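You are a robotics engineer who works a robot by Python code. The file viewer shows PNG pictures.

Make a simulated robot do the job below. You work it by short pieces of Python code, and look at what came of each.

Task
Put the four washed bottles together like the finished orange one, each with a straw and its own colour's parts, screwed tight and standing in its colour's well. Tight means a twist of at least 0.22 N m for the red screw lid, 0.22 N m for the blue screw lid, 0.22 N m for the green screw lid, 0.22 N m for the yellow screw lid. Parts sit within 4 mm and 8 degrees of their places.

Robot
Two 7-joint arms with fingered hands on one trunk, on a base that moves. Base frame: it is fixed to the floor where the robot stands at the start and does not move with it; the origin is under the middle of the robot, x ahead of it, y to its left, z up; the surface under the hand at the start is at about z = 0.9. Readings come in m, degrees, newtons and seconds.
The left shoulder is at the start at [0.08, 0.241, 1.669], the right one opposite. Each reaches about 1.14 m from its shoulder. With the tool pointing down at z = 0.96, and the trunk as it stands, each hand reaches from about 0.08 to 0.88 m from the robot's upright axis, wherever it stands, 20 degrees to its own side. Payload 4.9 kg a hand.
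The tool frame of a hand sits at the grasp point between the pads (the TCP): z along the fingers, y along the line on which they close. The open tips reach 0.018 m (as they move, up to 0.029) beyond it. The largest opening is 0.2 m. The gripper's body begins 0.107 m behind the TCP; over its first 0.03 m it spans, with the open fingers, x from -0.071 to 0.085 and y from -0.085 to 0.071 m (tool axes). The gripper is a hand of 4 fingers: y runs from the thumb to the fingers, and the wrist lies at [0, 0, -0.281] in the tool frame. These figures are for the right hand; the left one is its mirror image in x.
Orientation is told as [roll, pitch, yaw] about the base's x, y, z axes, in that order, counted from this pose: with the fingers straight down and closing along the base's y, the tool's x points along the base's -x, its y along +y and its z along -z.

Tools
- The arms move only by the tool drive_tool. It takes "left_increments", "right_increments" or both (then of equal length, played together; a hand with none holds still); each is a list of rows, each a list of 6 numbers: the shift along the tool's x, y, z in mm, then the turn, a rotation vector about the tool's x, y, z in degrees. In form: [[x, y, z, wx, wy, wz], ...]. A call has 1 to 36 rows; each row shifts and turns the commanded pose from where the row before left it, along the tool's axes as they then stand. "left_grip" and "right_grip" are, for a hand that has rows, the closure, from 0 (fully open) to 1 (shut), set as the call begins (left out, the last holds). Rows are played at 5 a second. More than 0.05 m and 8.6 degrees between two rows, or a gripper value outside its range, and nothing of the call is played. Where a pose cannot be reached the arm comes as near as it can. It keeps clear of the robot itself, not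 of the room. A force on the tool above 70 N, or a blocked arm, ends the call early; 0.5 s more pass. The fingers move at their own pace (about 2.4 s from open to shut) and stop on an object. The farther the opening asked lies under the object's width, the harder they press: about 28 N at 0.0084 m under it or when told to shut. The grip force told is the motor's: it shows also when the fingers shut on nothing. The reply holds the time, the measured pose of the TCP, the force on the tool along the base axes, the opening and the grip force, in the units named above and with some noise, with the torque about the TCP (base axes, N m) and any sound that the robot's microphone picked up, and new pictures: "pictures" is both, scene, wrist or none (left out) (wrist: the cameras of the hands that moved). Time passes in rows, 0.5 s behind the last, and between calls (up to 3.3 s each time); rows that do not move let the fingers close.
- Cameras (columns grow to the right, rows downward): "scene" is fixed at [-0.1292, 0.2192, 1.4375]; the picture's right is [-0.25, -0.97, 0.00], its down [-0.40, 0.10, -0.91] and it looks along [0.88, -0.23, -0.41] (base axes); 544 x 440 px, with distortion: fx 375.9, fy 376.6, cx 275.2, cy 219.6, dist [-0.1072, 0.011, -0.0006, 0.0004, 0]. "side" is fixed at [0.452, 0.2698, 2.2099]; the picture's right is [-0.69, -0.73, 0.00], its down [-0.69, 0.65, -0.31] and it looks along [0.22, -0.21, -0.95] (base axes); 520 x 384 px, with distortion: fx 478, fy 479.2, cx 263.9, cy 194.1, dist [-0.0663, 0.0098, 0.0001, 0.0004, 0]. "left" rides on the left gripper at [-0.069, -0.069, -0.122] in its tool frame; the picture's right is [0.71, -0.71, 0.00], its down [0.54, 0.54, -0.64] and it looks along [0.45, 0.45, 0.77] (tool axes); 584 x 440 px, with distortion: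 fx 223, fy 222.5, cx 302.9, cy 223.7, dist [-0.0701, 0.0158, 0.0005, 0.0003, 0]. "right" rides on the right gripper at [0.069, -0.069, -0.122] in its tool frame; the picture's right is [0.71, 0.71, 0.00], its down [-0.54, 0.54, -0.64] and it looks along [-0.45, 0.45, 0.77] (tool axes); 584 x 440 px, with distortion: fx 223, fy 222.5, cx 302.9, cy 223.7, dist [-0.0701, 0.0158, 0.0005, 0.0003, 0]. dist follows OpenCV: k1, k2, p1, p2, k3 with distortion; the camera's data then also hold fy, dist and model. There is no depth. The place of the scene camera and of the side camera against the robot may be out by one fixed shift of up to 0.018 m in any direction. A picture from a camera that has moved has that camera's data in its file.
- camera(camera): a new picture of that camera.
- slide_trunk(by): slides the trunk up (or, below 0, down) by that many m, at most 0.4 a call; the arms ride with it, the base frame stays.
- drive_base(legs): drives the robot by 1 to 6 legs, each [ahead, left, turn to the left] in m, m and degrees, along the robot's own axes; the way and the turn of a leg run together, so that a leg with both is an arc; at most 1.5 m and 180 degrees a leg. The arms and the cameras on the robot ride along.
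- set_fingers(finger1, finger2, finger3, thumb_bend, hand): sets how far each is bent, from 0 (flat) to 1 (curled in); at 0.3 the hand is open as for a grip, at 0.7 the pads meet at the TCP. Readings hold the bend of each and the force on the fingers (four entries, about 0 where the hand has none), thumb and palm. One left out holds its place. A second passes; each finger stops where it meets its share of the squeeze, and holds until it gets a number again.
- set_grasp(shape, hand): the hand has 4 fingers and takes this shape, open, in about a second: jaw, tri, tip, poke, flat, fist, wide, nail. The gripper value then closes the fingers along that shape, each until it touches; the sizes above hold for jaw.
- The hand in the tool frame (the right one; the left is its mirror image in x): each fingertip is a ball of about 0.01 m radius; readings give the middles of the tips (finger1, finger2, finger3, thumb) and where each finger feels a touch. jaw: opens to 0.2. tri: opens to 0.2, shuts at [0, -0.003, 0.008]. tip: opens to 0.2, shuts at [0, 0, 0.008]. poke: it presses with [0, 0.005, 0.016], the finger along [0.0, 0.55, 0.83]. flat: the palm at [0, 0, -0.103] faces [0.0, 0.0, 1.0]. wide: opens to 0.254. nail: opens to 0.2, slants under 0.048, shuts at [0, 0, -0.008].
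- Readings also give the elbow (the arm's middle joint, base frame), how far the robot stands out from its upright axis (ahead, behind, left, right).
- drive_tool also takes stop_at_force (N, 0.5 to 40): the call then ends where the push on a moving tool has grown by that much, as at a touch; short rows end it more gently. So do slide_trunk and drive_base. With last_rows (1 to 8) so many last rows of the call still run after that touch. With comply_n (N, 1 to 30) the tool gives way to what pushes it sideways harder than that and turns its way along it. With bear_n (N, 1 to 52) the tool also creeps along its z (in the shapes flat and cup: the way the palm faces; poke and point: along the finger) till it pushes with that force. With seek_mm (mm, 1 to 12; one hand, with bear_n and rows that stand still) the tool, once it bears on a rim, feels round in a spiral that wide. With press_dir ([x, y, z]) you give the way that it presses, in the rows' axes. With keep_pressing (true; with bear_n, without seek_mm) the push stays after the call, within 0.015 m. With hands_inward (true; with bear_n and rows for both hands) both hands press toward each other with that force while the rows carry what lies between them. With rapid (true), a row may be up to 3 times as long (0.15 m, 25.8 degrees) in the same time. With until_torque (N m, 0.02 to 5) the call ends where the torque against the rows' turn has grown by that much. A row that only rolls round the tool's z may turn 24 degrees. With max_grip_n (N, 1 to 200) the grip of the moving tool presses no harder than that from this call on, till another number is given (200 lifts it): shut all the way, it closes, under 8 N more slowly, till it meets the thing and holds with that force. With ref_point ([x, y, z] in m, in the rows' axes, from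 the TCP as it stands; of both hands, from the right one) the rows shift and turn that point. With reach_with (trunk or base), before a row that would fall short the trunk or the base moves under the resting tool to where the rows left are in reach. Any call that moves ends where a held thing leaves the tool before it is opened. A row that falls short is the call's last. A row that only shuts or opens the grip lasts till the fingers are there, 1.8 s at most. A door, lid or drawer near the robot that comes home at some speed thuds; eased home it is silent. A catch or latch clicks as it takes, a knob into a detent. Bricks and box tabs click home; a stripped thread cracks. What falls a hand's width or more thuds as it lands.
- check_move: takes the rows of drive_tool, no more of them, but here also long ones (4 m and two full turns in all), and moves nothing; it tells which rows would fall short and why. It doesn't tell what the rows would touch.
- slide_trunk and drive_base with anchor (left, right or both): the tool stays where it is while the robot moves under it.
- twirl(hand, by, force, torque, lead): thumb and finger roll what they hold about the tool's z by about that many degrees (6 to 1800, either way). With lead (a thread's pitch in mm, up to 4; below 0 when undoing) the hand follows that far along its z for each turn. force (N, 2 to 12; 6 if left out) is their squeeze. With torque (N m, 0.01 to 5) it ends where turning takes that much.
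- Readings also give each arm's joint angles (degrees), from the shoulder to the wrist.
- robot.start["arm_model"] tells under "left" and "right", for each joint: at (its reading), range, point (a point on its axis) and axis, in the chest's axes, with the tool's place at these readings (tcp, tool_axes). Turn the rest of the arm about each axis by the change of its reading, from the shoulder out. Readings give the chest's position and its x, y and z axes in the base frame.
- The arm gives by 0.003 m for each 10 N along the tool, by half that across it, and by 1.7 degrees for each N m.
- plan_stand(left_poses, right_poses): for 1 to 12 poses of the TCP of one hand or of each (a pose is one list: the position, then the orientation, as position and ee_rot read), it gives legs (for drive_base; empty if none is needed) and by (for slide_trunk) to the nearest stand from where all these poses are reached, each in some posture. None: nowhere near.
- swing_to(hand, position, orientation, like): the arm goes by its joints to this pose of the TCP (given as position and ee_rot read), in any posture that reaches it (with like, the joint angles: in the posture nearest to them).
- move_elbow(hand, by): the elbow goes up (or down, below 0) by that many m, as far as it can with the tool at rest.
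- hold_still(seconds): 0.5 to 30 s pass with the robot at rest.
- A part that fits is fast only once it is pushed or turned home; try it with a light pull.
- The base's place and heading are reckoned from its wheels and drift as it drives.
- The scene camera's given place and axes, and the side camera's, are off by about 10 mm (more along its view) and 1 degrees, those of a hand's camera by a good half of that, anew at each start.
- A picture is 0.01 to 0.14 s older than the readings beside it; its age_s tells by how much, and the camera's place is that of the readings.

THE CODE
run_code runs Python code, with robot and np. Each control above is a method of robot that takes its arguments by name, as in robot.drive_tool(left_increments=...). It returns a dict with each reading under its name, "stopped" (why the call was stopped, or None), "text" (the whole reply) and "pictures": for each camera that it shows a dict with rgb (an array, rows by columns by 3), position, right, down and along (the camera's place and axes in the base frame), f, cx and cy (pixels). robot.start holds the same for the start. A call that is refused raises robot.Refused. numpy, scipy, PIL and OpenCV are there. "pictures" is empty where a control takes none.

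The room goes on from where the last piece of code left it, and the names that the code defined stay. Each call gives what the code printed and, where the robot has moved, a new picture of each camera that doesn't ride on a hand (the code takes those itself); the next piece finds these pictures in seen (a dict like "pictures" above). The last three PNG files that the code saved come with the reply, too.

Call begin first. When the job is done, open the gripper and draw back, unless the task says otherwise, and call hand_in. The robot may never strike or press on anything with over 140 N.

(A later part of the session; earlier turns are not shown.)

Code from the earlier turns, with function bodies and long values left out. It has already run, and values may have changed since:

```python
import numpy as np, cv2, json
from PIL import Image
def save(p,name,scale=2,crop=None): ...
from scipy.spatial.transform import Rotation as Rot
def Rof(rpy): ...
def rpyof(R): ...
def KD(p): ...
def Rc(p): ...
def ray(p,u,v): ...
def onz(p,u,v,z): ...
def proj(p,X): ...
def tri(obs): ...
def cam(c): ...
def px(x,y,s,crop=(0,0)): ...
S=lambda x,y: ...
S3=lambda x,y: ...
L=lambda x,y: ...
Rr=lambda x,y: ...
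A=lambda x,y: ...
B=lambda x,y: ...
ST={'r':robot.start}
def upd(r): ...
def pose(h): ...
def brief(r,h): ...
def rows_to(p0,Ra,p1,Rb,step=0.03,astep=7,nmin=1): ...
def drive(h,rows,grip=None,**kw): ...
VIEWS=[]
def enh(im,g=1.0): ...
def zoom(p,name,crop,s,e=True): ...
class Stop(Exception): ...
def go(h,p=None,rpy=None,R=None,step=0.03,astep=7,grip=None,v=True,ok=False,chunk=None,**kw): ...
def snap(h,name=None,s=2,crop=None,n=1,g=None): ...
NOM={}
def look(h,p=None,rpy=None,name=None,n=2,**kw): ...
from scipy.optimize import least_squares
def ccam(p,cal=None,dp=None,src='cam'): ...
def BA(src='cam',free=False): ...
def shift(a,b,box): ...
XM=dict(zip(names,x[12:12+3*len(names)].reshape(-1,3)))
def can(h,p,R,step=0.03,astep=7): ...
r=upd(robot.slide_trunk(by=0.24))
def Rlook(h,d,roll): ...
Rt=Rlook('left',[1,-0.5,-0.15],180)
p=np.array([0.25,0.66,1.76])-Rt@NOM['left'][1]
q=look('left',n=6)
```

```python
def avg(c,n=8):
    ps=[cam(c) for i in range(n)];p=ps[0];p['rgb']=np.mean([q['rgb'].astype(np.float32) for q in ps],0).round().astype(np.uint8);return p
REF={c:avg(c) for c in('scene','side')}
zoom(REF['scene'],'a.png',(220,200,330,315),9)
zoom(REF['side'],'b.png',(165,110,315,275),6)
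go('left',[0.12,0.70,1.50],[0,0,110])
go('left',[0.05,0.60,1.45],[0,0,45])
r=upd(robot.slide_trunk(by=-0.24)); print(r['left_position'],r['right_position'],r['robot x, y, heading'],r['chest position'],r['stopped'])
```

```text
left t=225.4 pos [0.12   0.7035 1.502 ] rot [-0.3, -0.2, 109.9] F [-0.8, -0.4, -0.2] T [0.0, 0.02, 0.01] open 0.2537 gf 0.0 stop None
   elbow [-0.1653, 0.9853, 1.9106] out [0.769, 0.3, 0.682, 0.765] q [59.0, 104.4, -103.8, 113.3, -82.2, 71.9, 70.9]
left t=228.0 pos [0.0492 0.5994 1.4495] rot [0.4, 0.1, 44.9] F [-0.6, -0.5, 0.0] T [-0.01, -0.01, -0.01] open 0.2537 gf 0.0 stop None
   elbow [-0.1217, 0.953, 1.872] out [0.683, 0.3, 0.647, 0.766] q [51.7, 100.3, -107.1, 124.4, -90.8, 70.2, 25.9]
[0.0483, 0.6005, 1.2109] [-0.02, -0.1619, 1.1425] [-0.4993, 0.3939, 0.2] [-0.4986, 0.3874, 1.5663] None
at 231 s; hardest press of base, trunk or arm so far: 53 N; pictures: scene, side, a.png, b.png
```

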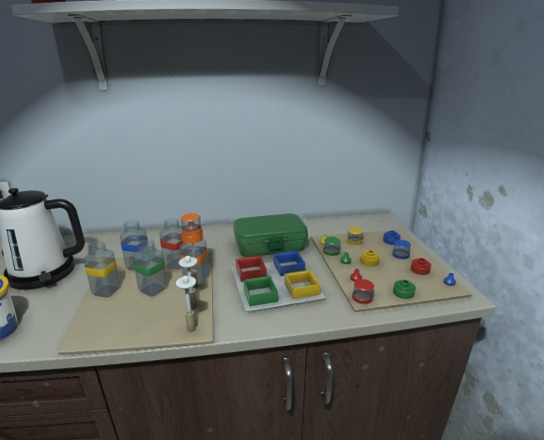

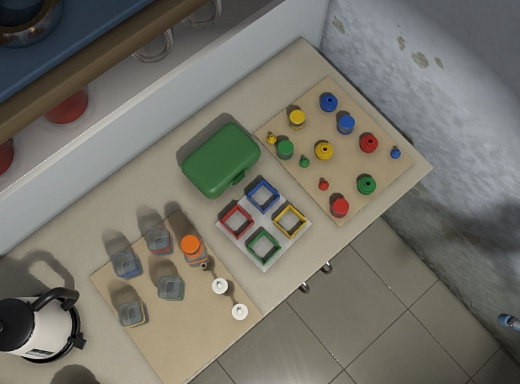

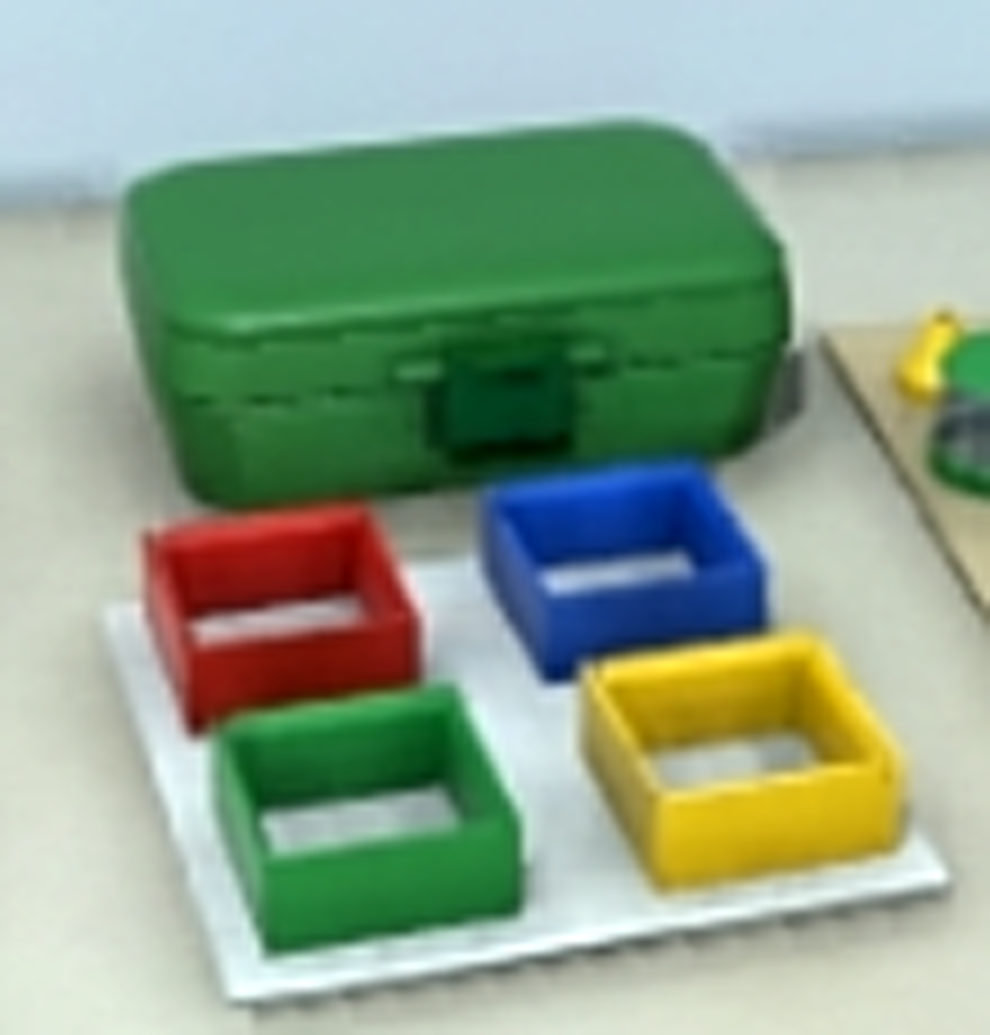

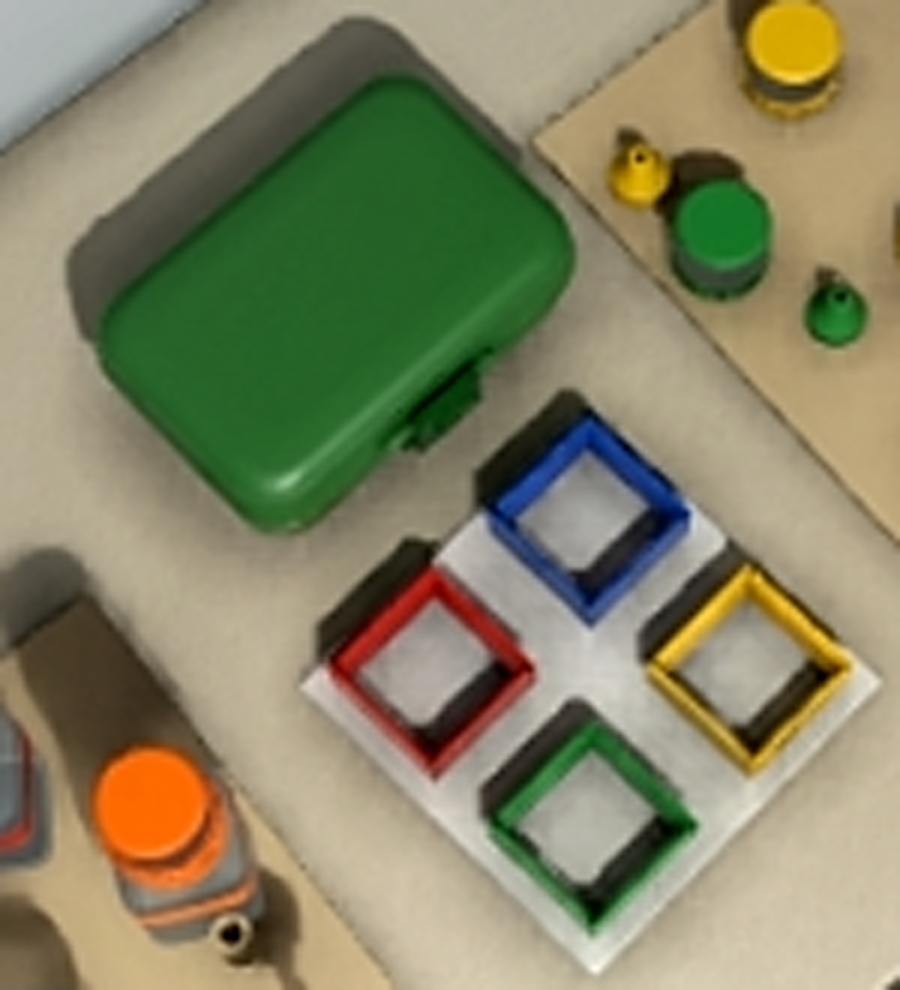

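```python
q=look('right',n=4); save(enh(q['rgb'],0.7),'a.png',2)
zoom(REF['scene'],'b.png',(70,200,230,350),7)
r=upd(robot.drive_base(legs=[[0.60,-0.124,0]])); print(r['robot x, y, heading'],r['stopped'],r['stands out'],r['left_position'],r['right_position'],r['right_elbow'])
```

```text
view 34 [-0.0191 -0.1605  1.1418] [0.075  0.2172 0.2908]
[0.0987, 0.2648, 0.5] None [0.681, 0.3, 0.648, 0.765] [0.6487, 0.4798, 1.2107] [0.5845, -0.2813, 1.1409] [0.2132, -0.4214, 1.5468]
at 237 s; hardest press of base, trunk or arm so far: 53 N; pictures: scene, side, a.png, b.png
```

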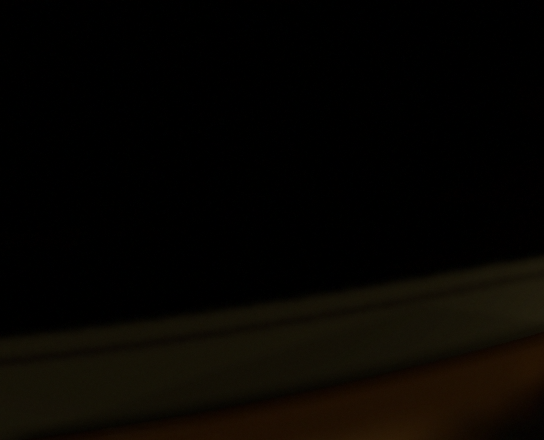

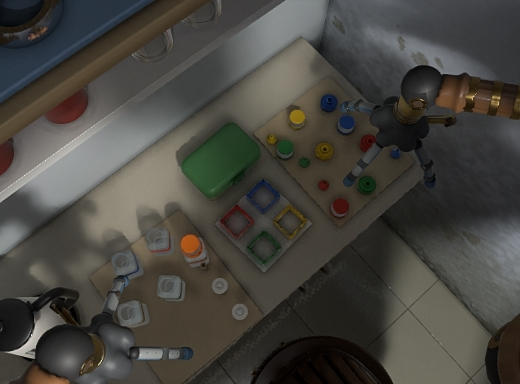

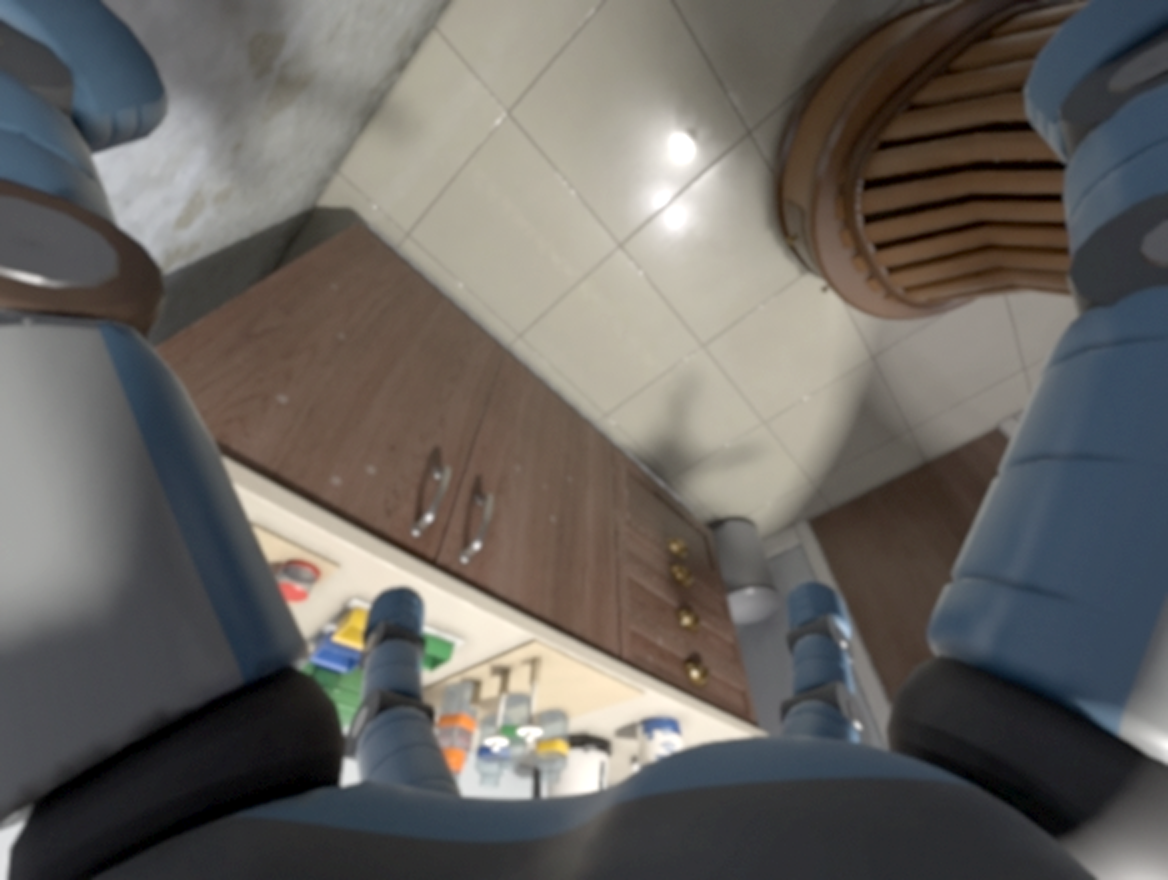

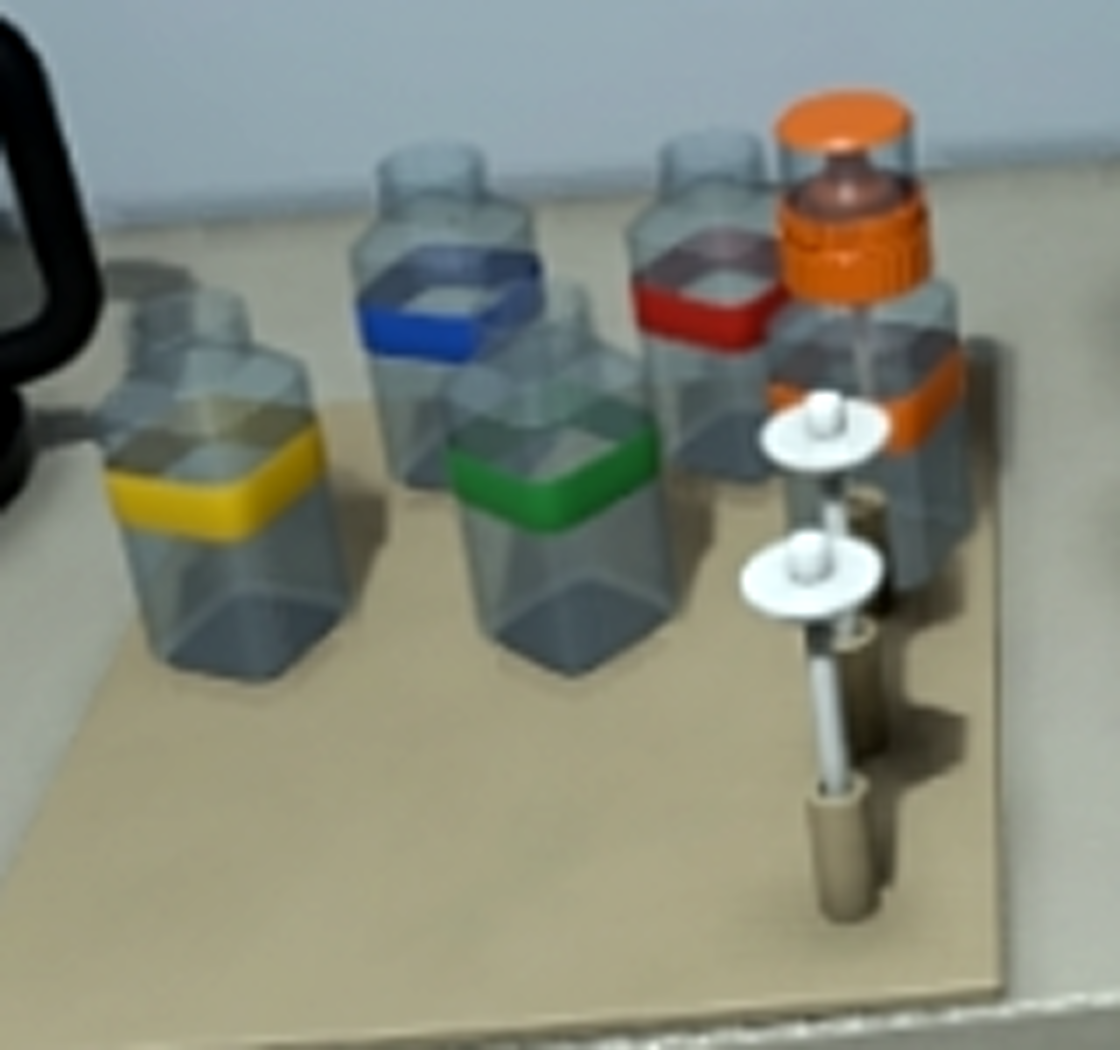

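```python
go('left',[0.66,0.20,1.20],[0,0,90],v=False)
q=look('left',[0.72,0.04,1.10],[0,0,135],n=3)
def overlay(q,name,pts=None,curves=(),crop=None,s=2,g=0.8):
    cq=ccam(q) if 'h' in q else q
    c=crop or (0,0,q['rgb'].shape[1],q['rgb'].shape[0])
    im=enh(q['rgb'][c[1]:c[3],c[0]:c[2]],g); im=cv2.resize(im,None,fx=s,fy=s,interpolation=cv2.INTER_CUBIC)
    f=lambda X:((proj(cq,X)-c[:2]+.5)*s-.5)
    for k,X in (pts or {}).items():
        if (np.array(X)-cq['position'])@cq['along']<0.02: continue
        u=f(X)[0]
        if np.abs(u).max()<3000: cv2.drawMarker(im,(int(round(u[0])),int(round(u[1]))),(0,255,255),cv2.MARKER_CROSS,9,1)
    for C in curves:
        for u in f(C):
            if np.abs(u).max()<3000: cv2.circle(im,(int(round(u[0]*16)),int(round(u[1]*16))),16,(255,0,255),-1,cv2.LINE_AA,4)
    Image.fromarray(im).save(name)
overlay(q,'a.png',XM)
q=look('left',[0.86,0.03,1.04],[0,0,135],n=5); save(enh(q['rgb'],0.7),'b.png',2)
```

```text
view 35 [0.7184 0.0419 1.1003] [  0.1982  -0.2149 135.0071]
left hand would fall short: row 6 (row 6: the arm is stretched; short by 0.004 m and 0.0 degrees; the last pose is in reach with the trunk moved by -0.05 m; with reach_with the robot looks for a place from which the rows are in reach)
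left fingertips at the last pose, as now bent (base frame): [[0.763, 0.129, 1.049], [0.763, -0.066, 1.049], [0.958, -0.066, 1.049], [0.957, 0.129, 1.053]]
Traceback (most recent call last):
  File "code38", line 18, in <module>
    q=look('left',[0.86,0.03,1.04],[0,0,135],n=5); save(enh(q['rgb'],0.7),'b.png',2)
  File "code23", line 4, in look
    if p is not None or rpy is not None: go(h,p,rpy,v=False)
                                         ~~^^^^^^^^^^^^^^^^^
  File "code15", line 10, in go
    if 'every row is in reach' not in c['text']: print(c['text']); raise Stop('reach')
                                                                   ^^^^^^^^^^^^^^^^^^^
Stop: reach
at 243 s; hardest press of base, trunk or arm so far: 53 N; pictures: scene, side, a.png
```

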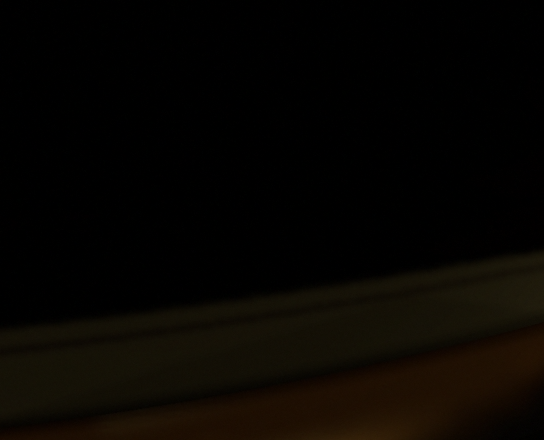

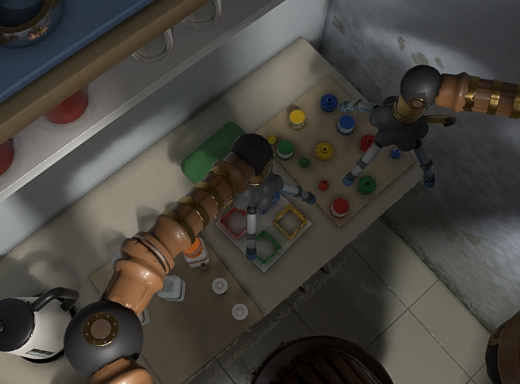

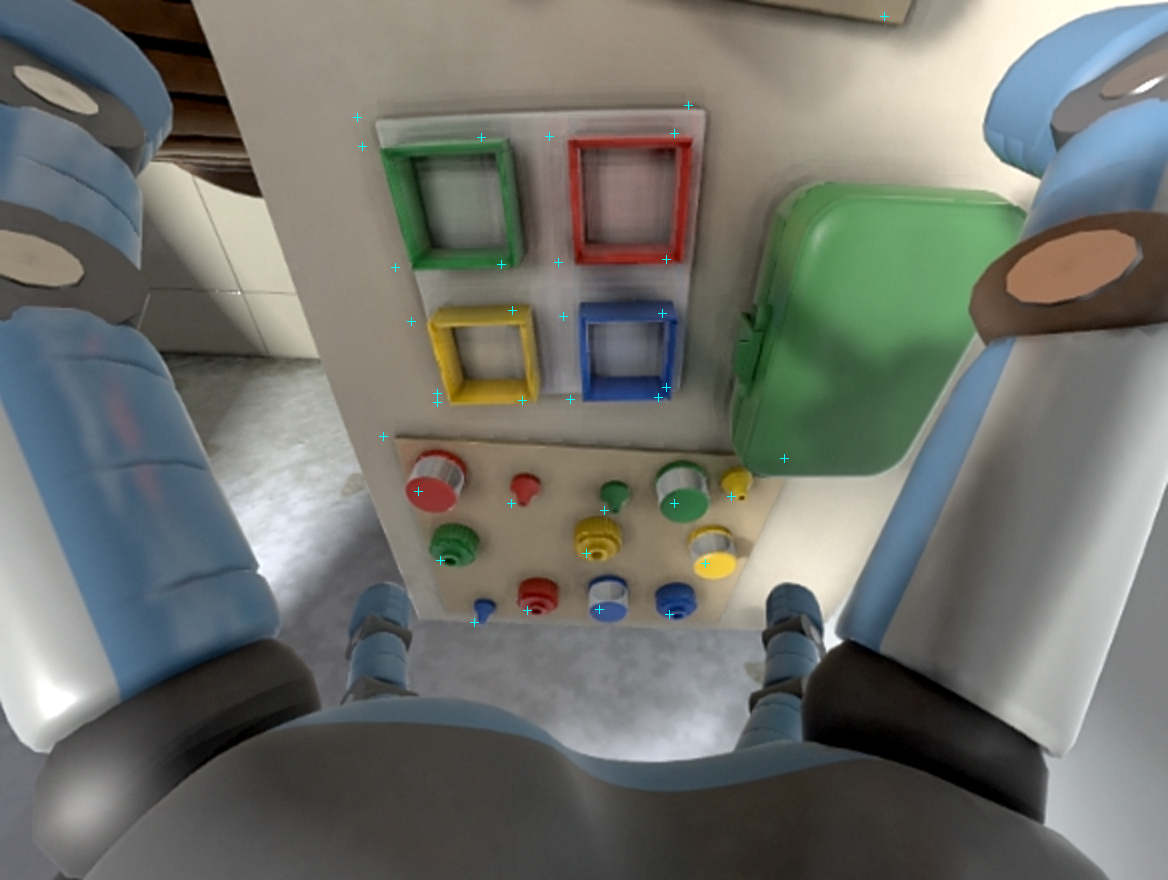

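```python
o=dict(tFL=(377,120),tBL=(705,109),g3=(381,149),g4=(413,268),g1=(515,266),r3=(569,139),r2=(692,138),r1=(683,261),r4=(577,264),y4=(450,403),y1=(534,402),b4=(584,400),b1=(672,399),mFL=(396,437),rc=(433,490),gc=(684,500),yc=(716,562),bc=(608,609),gl=(450,561),yl=(596,553),rl=(536,610),bl=(678,615),rs=(522,504),gs=(614,511),ys=(742,497),bs=(483,621),lBR=(905,22))
def T2(v,X):
    c,s_=np.cos(v[2]),np.sin(v[2]);X=np.array(X,float);Y=X.copy()
    Y[...,0]=0.7+c*(X[...,0]-0.7)-s_*X[...,1]+v[0];Y[...,1]=s_*(X[...,0]-0.7)+c*X[...,1]+v[1];return Y
cq=ccam(VIEWS[35])
s_=least_squares(lambda v:(proj(cq,T2(v,[XM[k] for k in o]))-[px(*o[k],2) for k in o]).ravel(),np.zeros(3),loss='soft_l1')
print(s_.x,np.degrees(s_.x[2]),np.sqrt(np.mean(s_.fun**2)))
DRIFT=s_.x.copy(); XM0=dict(XM); XM={k:T2(DRIFT,v) for k,v in XM.items()}
r=upd(robot.slide_trunk(by=-0.08,anchor='both')); print(r['left_position'],r['right_position'],r['chest position'],r['right_elbow'],r['stands out'],r['stopped'])
q=look('left',[0.86,0.03,1.04],[0,0,135],n=5); save(enh(q['rgb'],0.7),'b.png',2)
```

```text
[ 0.0108 -0.0014  0.    ] 0.0011518746384224286 0.6275568963882918
[0.7186, 0.0393, 1.1003] [0.5853, -0.281, 1.1405] [0.1045, 0.2603, 1.4845] [0.2036, -0.4231, 1.5139] [0.732, 0.3, 0.32, 0.771] None
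view 36 [0.8617 0.0306 1.0394] [ -0.1465  -0.0517 135.0013]
at 247 s; hardest press of base, trunk or arm so far: 53 N; pictures: scene, side, b.png
```

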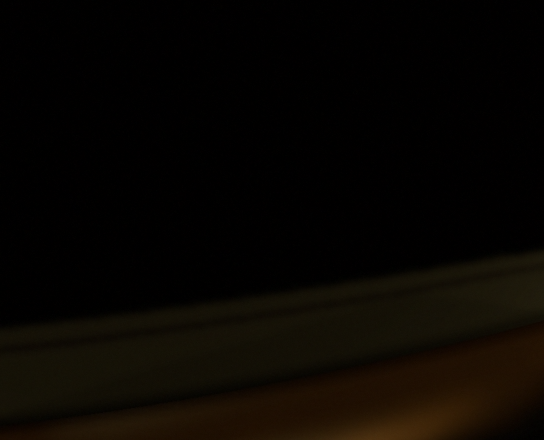

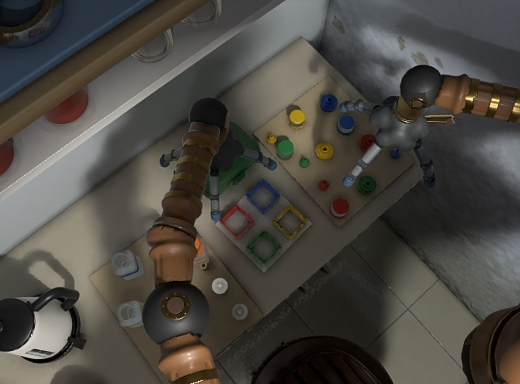

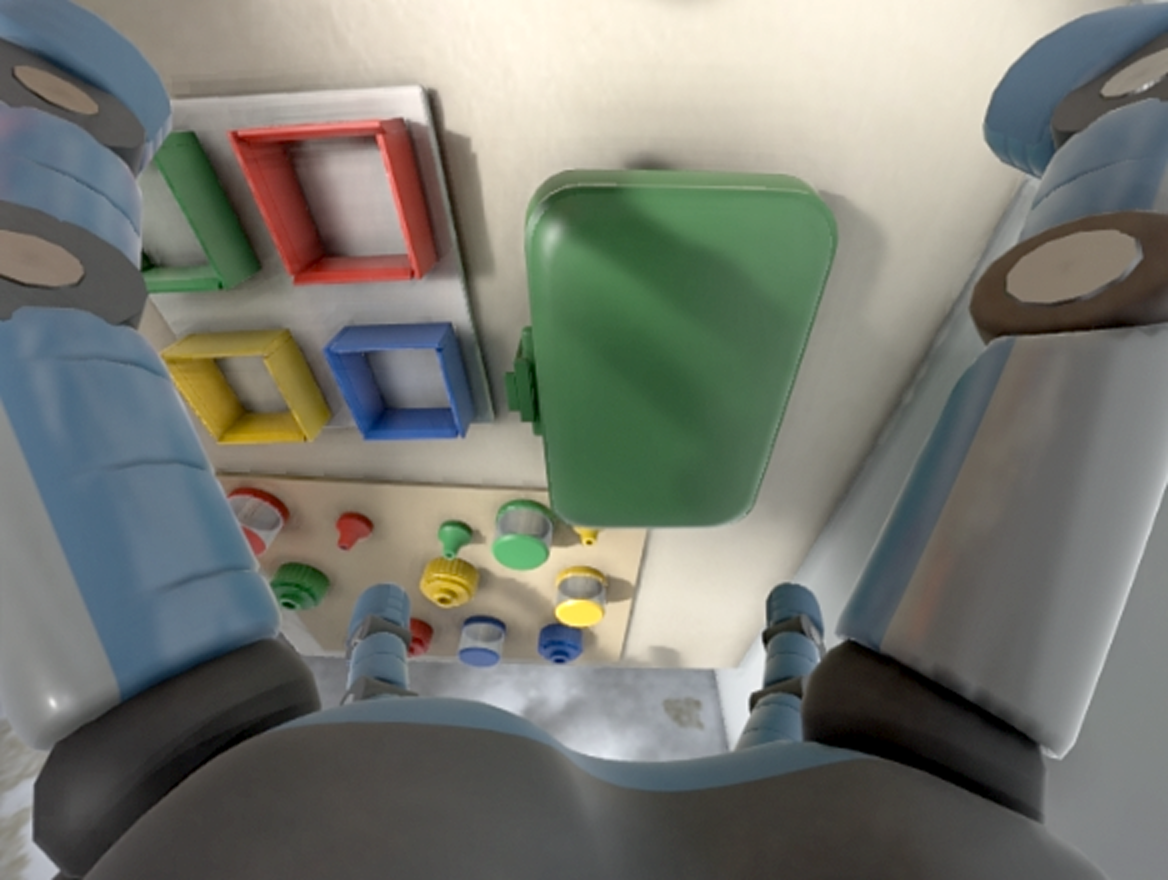

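```python
q=look('left',[0.81,-0.02,1.01],[0,0,185],n=8); save(enh(q['rgb'],0.7),'a.png',2)
go('left',[0.76,0.05,1.16],[0,0,135],v=False)
go('left',[0.62,0.42,1.18],[0,0,90])
go('right',[0.72,-0.15,1.14],[0,0,45],v=False)
q=look('right',[0.91,0.0,1.06],[0,0,135],n=6); save(enh(q['rgb'],0.7),'b.png',2)
print(ST['r']['right_joint angles'])
```

```text
view 37 [ 0.8097 -0.0152  1.0118] [  -0.4151   -0.0589 -174.9047]
left t=256.4 pos [0.6169 0.4202 1.1793] rot [0.3, 0.1, 89.9] F [-0.2, -0.5, 0.4] T [0.01, 0.01, 0.02] open 0.2537 gf 0.0 stop None
   elbow [0.5012, 0.8078, 1.5526] out [0.671, 0.3, 0.622, 0.767] q [47.7, 99.5, -99.1, 128.7, -88.1, 76.9, 79.3]
right hand would fall short: row 12, 13 (row 12: joint 7 at its end (1 is at the shoulder); short by 0.018 m and 6.0 degrees; another posture of the arm reaches the last pose; with reach_with the robot looks for a place from which the rows are in reach)
right fingertips at the last pose, as now bent (base frame): [[1.007, -0.097, 1.069], [0.814, -0.097, 1.069], [0.814, 0.097, 1.069], [1.008, 0.096, 1.073]]
Traceback (most recent call last):
  File "code40", line 6, in <module>
    q=look('right',[0.91,0.0,1.06],[0,0,135],n=6); save(enh(q['rgb'],0.7),'b.png',2)
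  File "code23", line 4, in look
    if p is not None or rpy is not None: go(h,p,rpy,v=False)
                                         ~~^^^^^^^^^^^^^^^^^
  File "code15", line 10, in go
    if 'every row is in reach' not in c['text']: print(c['text']); raise Stop('reach')
                                                                   ^^^^^^^^^^^^^^^^^^^
Stop: reach
at 262 s; hardest press of base, trunk or arm so far: 53 N; pictures: scene, side, a.png
```

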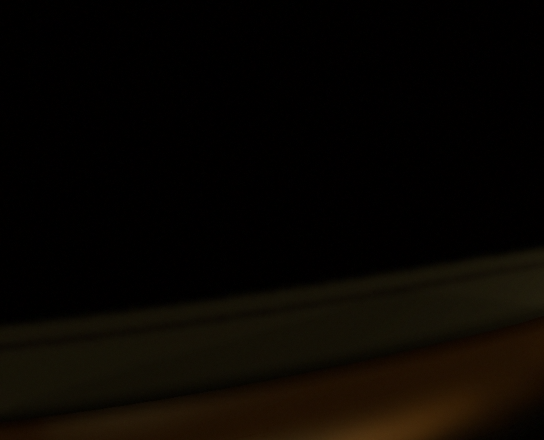

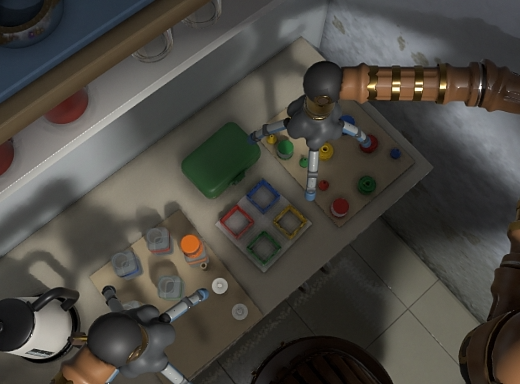

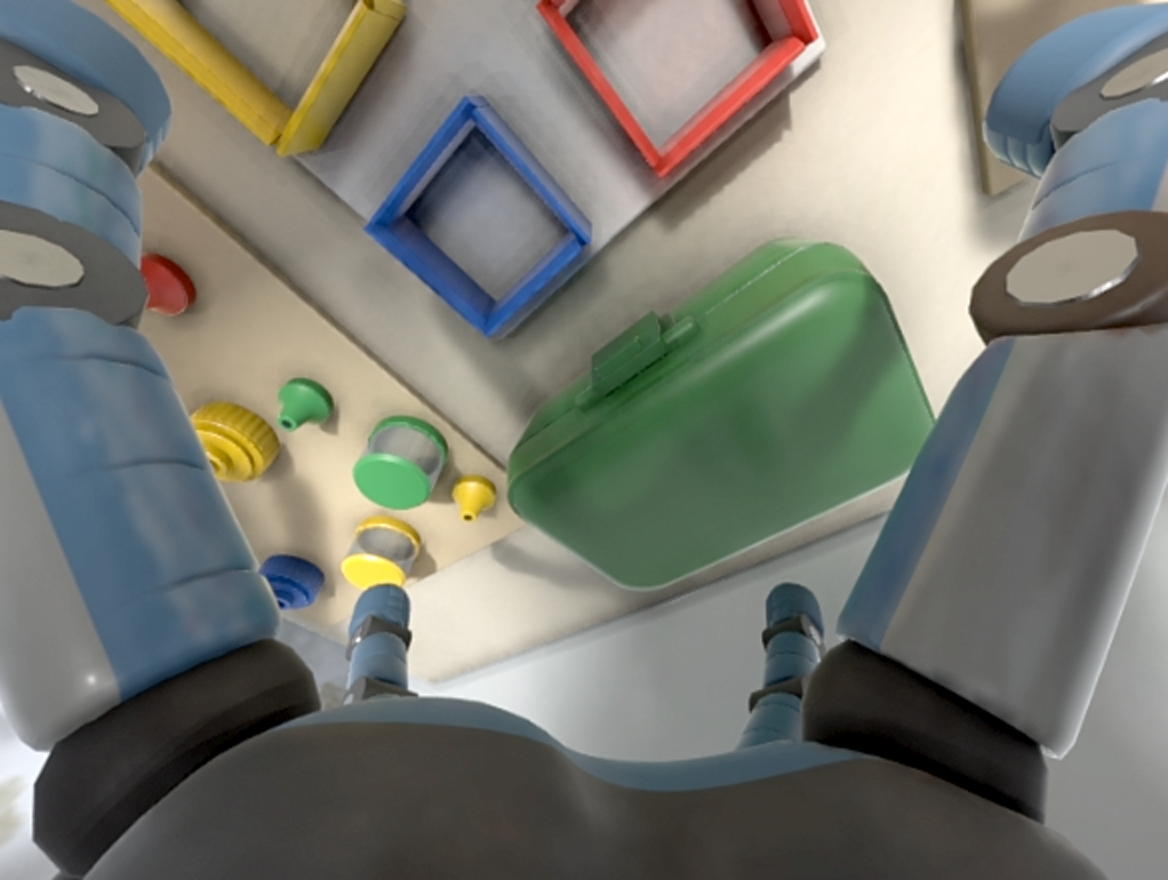

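```python
q=look('right',[0.915,0.0,1.06],[0,0,110],n=8); save(enh(q['rgb'],0.7),'b.png',2)
print(ST['r']['right_joint angles'])
zoom(VIEWS[37],'a.png',(260,130,380,230),9)
zoom(VIEWS[36],'c.png',(235,150,305,230),10)
```

```text
view 38 [0.9163 0.0016 1.0607] [  0.0482  -0.0989 109.6746]
[37.3, 83.2, -100.6, 72.3, 86.5, -77.7, -162.9]
at 267 s; hardest press of base, trunk or arm so far: 53 N; pictures: scene, side, b.png, a.png, c.png
```

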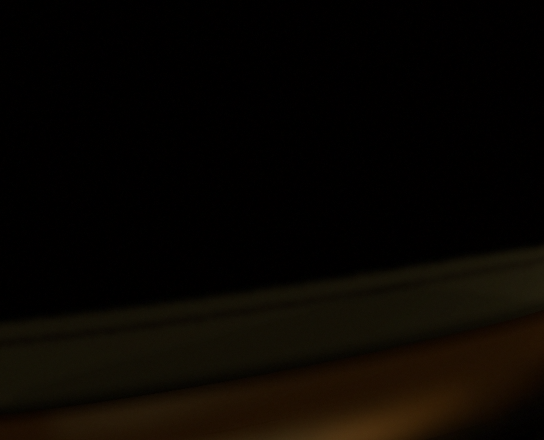

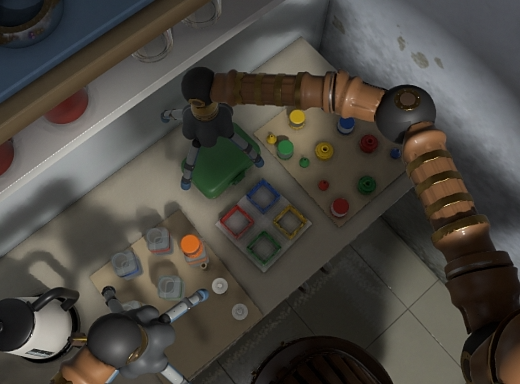

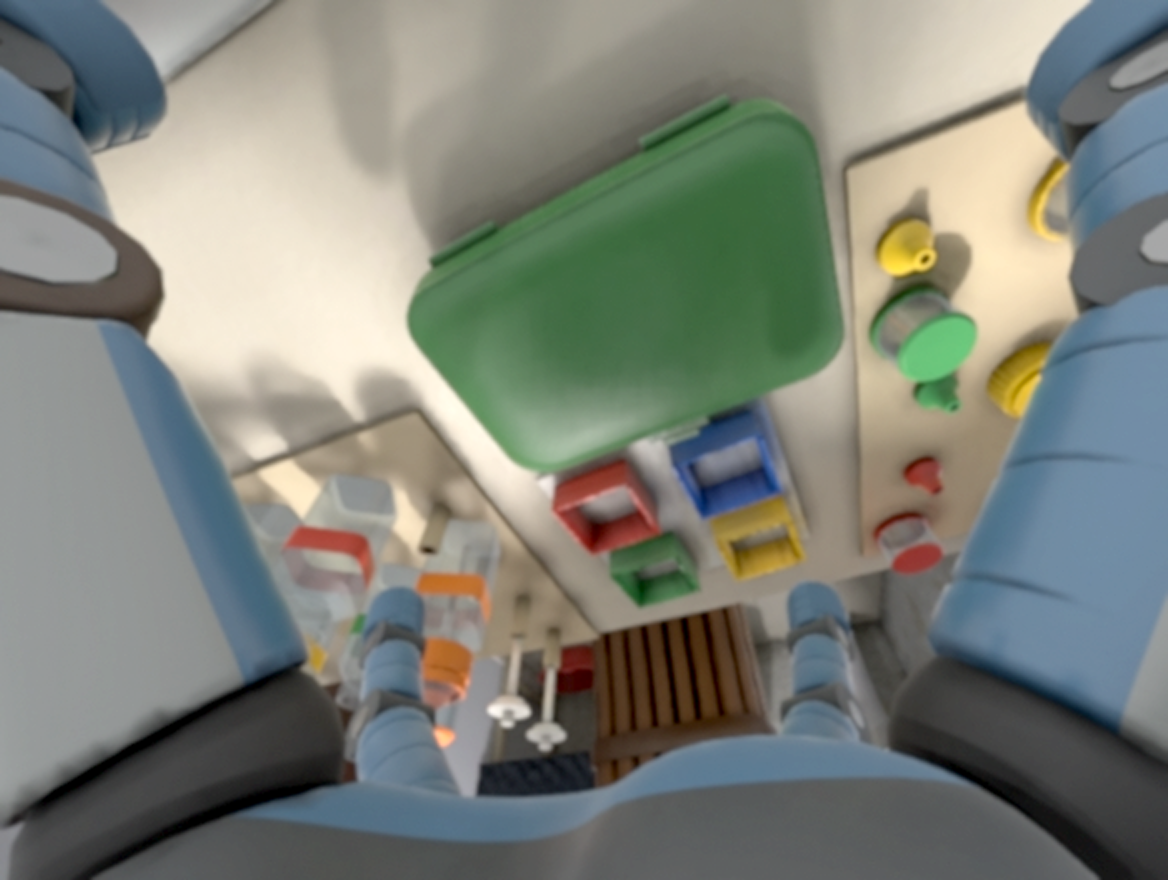

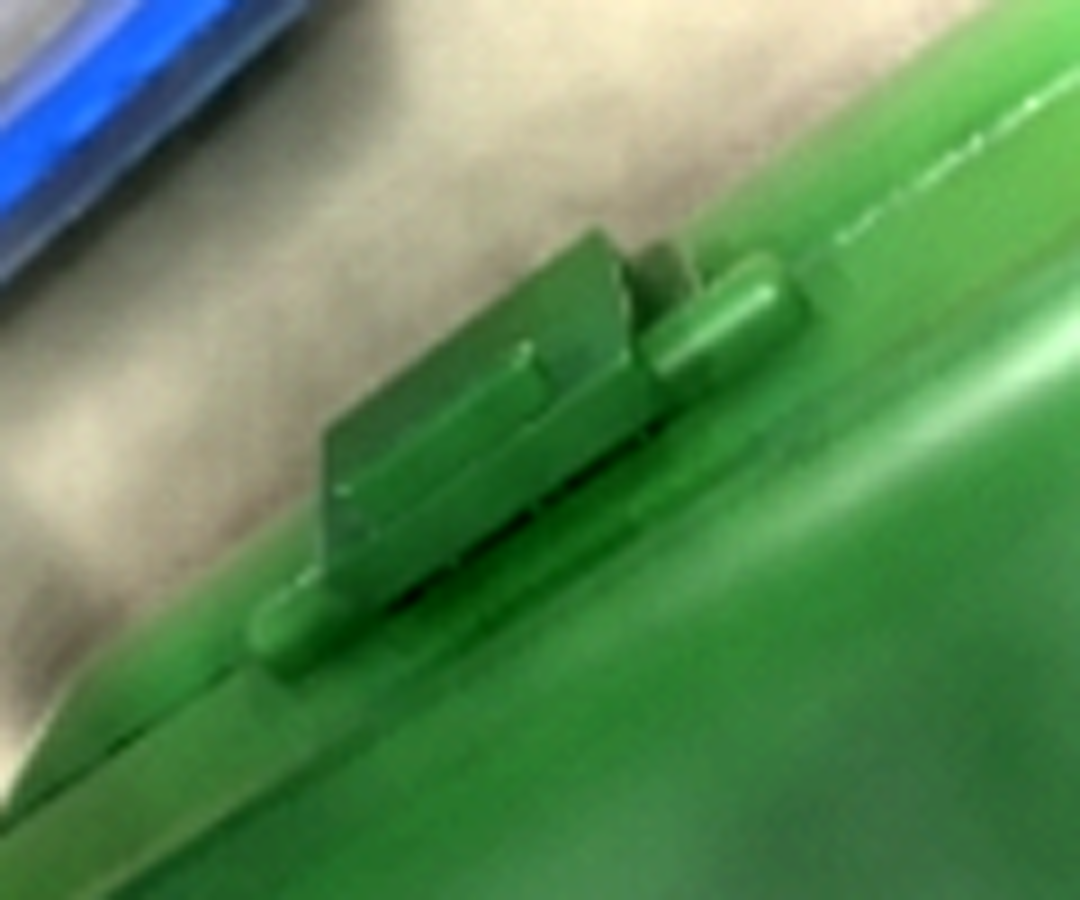

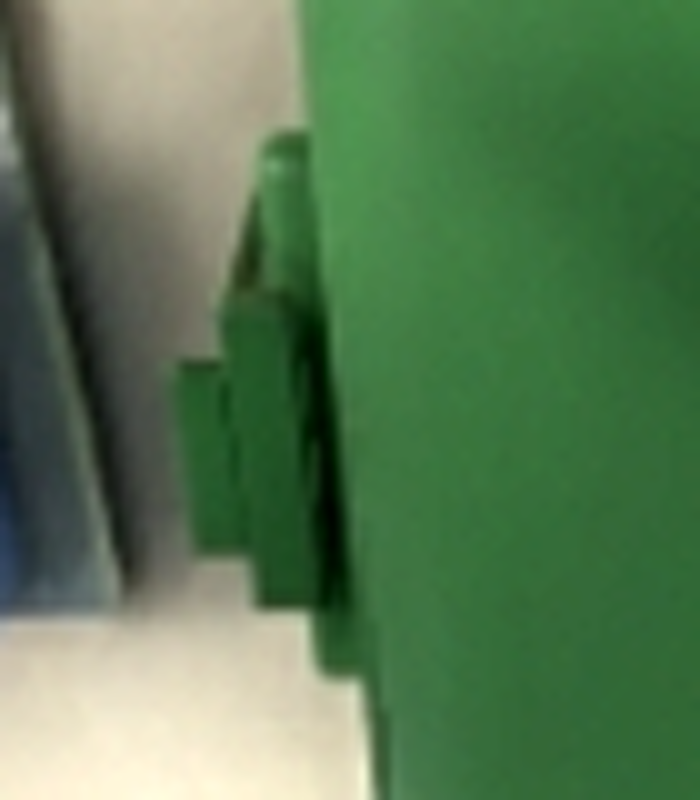

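```python
c37=ccam(VIEWS[37]);c36=ccam(VIEWS[36]);c38=ccam(VIEWS[38]);c35=ccam(VIEWS[35])
a=lambda x,y:(c37,*px(x,y,9,(260,130)));b=lambda x,y:(c36,*px(x,y,10,(235,150)))
print('tab L',tri([a(528,343),b(178,362)]));print('tab R',tri([a(340,490),b(195,553)]))
print('flap top L',tri([a(632,352),b(225,300)]));print('flap top R',tri([a(328,568),b(256,607)]))
print('rod L',tri([a(775,285),b(280,150)]));print('rod R',tri([a(270,640),b(335,665)]))
zoom(VIEWS[35],'a.png',(350,135,405,210),12)
q=look('right',[0.84,0.0,1.03],[0,0,45],n=8); save(enh(q['rgb'],0.7),'b.png',2)
q=look('right',[0.79,0.0,1.0],[0,0,-45],n=8); zoom(q,'c.png',(200,130,400,300),5)
```

```text
tab L (array([0.816 , 0.0068, 0.9539]), [0.0009, 0.0009])
tab R (array([ 0.8155, -0.0166,  0.9565]), [0.0006, 0.0006])
flap top L (array([0.8223, 0.0147, 0.9554]), [0.0005, 0.0005])
flap top R (array([ 0.8217, -0.0234,  0.9571]), [0.0008, 0.0008])
rod L (array([0.8284, 0.0285, 0.9488]), [0.0006, 0.0006])
rod R (array([ 0.8286, -0.0378,  0.9493]), [0.0009, 0.0009])
view 39 [ 0.8405 -0.0014  1.0299] [ 0.03   -0.0416 45.2526]
view 40 [0.7897 0.0002 1.0005] [  0.0581   0.0435 -44.8425]
at 275 s; hardest press of base, trunk or arm so far: 53 N; pictures: scene, side, a.png, b.png, c.png
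```

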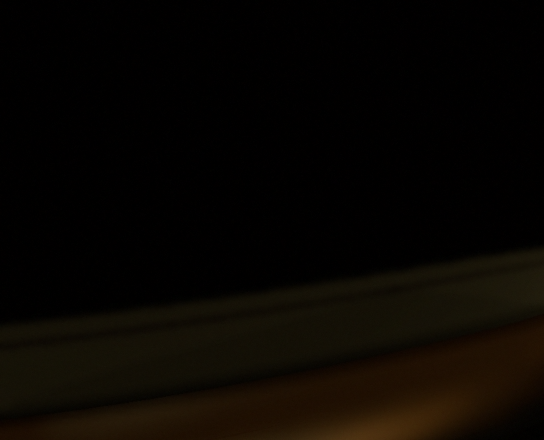

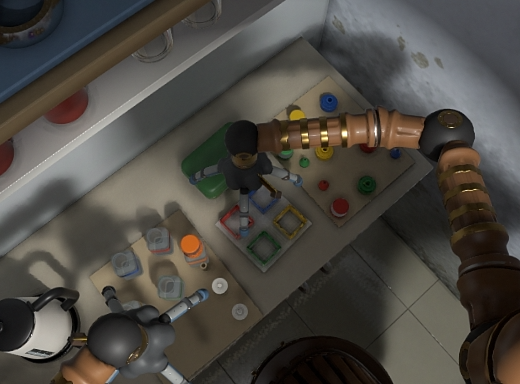

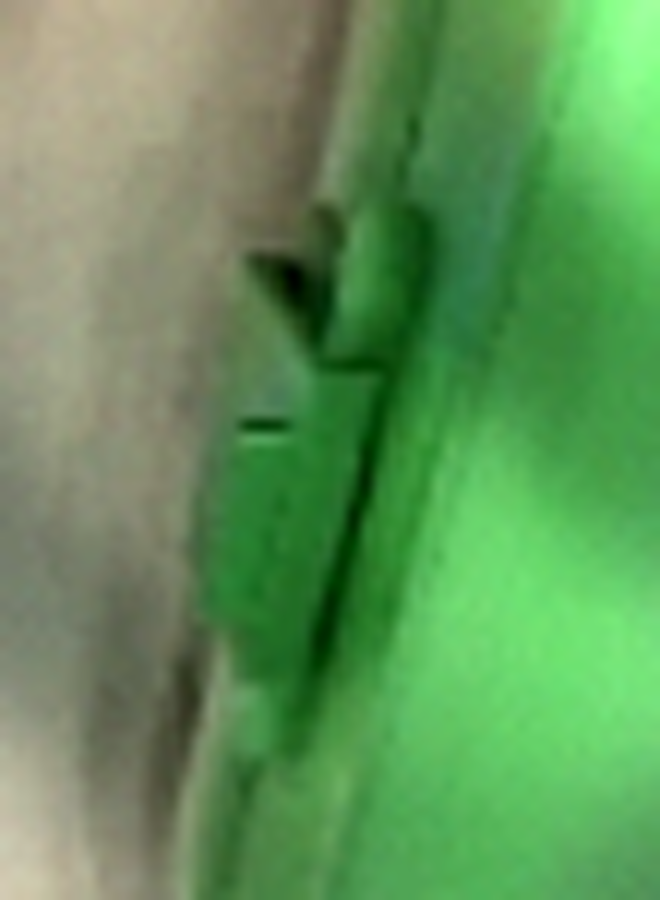

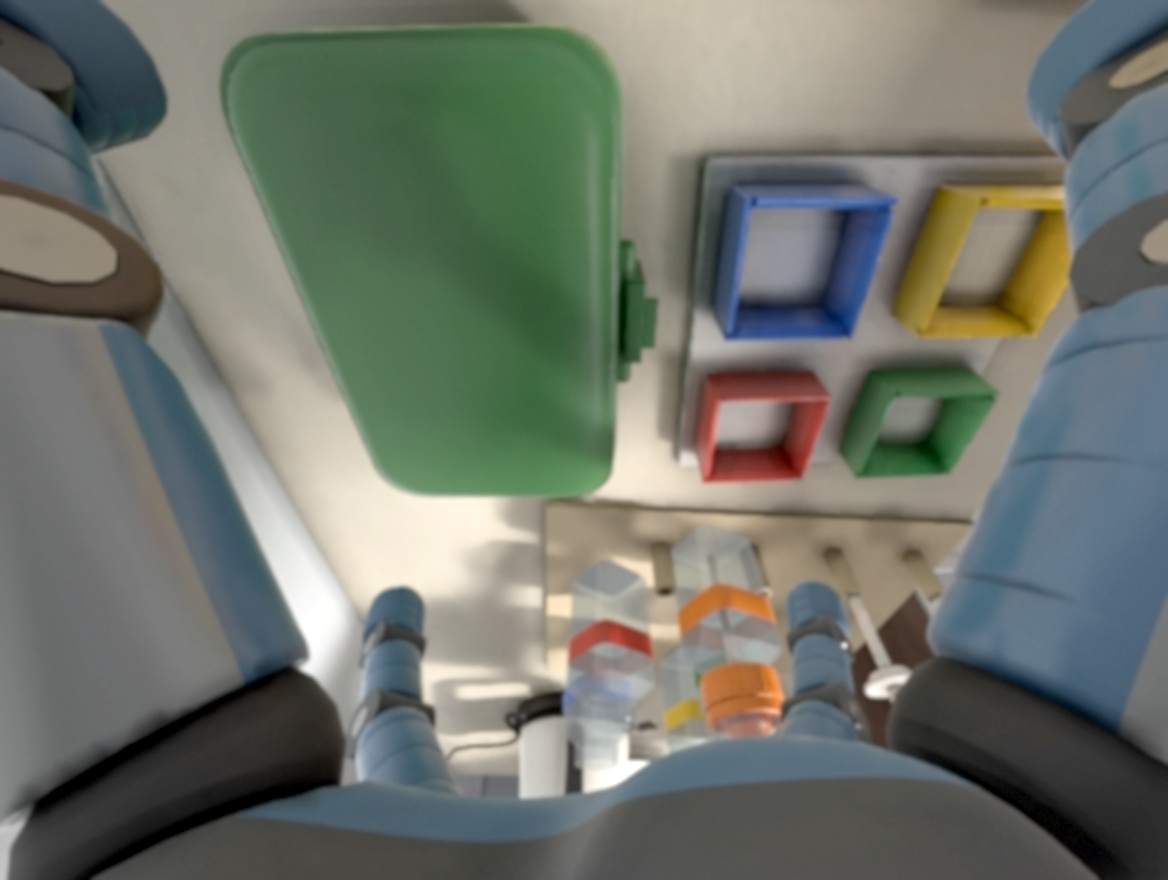

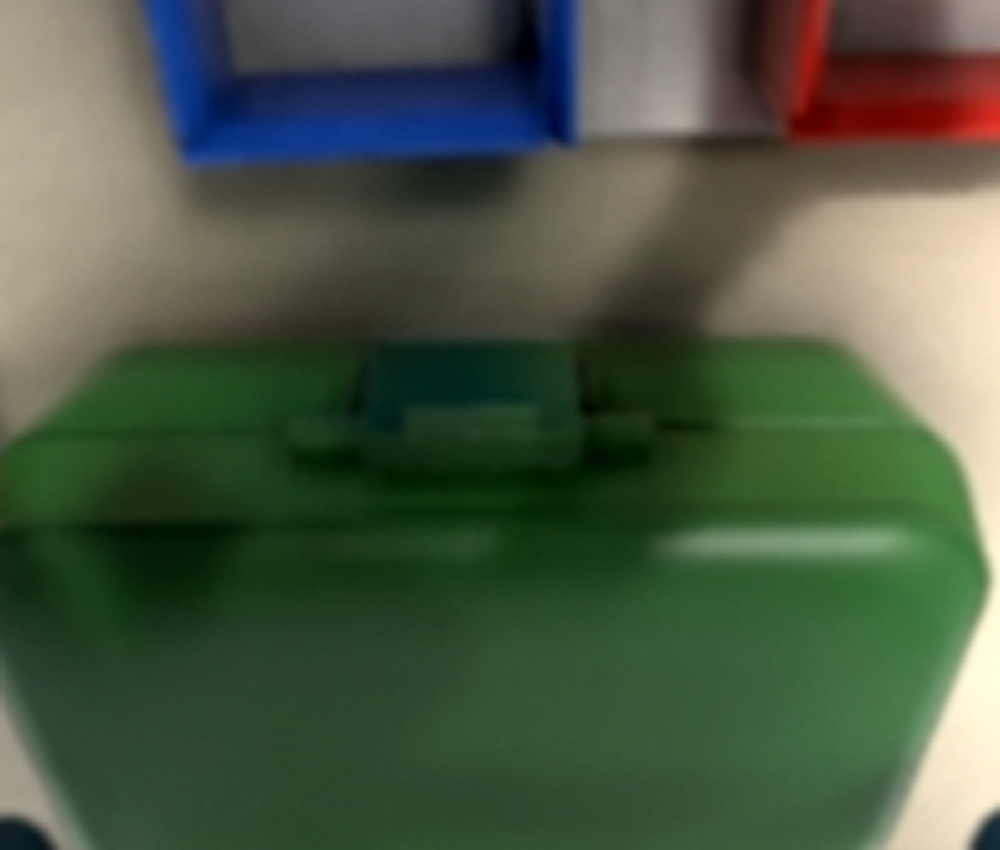

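```python
go('right',[0.70,-0.06,1.08],[0,0,-45],v=False)
r=upd(robot.set_grasp(shape='poke',hand='right')); r=upd(robot.hold_still(seconds=1.5)); print(r['right_fingertips'],r['right_bend'])
go('right',[0.545,-0.03,1.0],[0,0,-45],v=False)
def tips(h,r=None):
    r=r or ST['r']; t,R=pose(h); return np.array(r[h+'_fingertips'])@R.T+t
print(tips('right'))
go('right',[0.545,-0.03,0.945],v=False)
q=look('right',name='a.png',g=0.8)
r=drive('right',[[0,0,2,0,0,0]]*20,stop_at_force=2); brief(r,'right'); print(tips('right'),r['right_finger forces']); print(r['text'][-500:])
drive('right',[[0,0,-20,0,0,0]]*3);
```

```text
[[0.0336, 0.0001, -0.0384], [0.0, 0.0332, -0.0386], [-0.0344, 0.0004, -0.0386], [-0.0006, -0.0007, 0.0086]] [0.75, 0.75, 0.75, 0.79]
[[ 0.5231 -0.003   1.0385]
 [ 0.5702 -0.0038  1.0388]
 [ 0.5709 -0.0513  1.0387]
 [ 0.5465 -0.0279  0.9915]]
view 41 [ 0.5434 -0.0305  0.9446] [ -0.0836   0.1438 -45.3595]
right t=287.6 pos [ 0.5434 -0.033   0.9193] rot [0.1, 0.1, -45.4] F [0.6, 0.0, 0.9] T [0.01, 0.02, -0.01] open 0.0001 gf 0.0 stop stopped in row 15 (right hand): the force on the tool changed by as much as was asked; the commanded pose now lies on the row's line, as far along as the tool got
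[[ 0.5199 -0.0091  0.9578]
 [ 0.567  -0.0098  0.958 ]
 [ 0.5678 -0.0573  0.9578]
 [ 0.5433 -0.0339  0.9107]] [0.0, 0.0, 0.0, 0.0, 0.1, 0.1]
0.0, -210.0]
trunk travel left (down, up): [-0.505, 0.335]
robot x, y, heading: [0.0987, 0.2648, 0.5]
stands out: [0.671, 0.3, 0.622, 0.715]
chest position: [0.1049, 0.2627, 1.4867]
chest axes: [[0.9999, 0.0111, -0.0038], [-0.0111, 0.9999, 0.0006], [0.0038, -0.0006, 1.0]]
hardest press of base, trunk or arm so far: 53 N
stops so far: 2
stopped in row 15 (right hand): the force on the tool changed by as much as was asked; the commanded pose now lies on the row's line, as far along as the tool got
at 289 s; hardest press of base, trunk or arm so far: 53 N; pictures: scene, side, a.png
```

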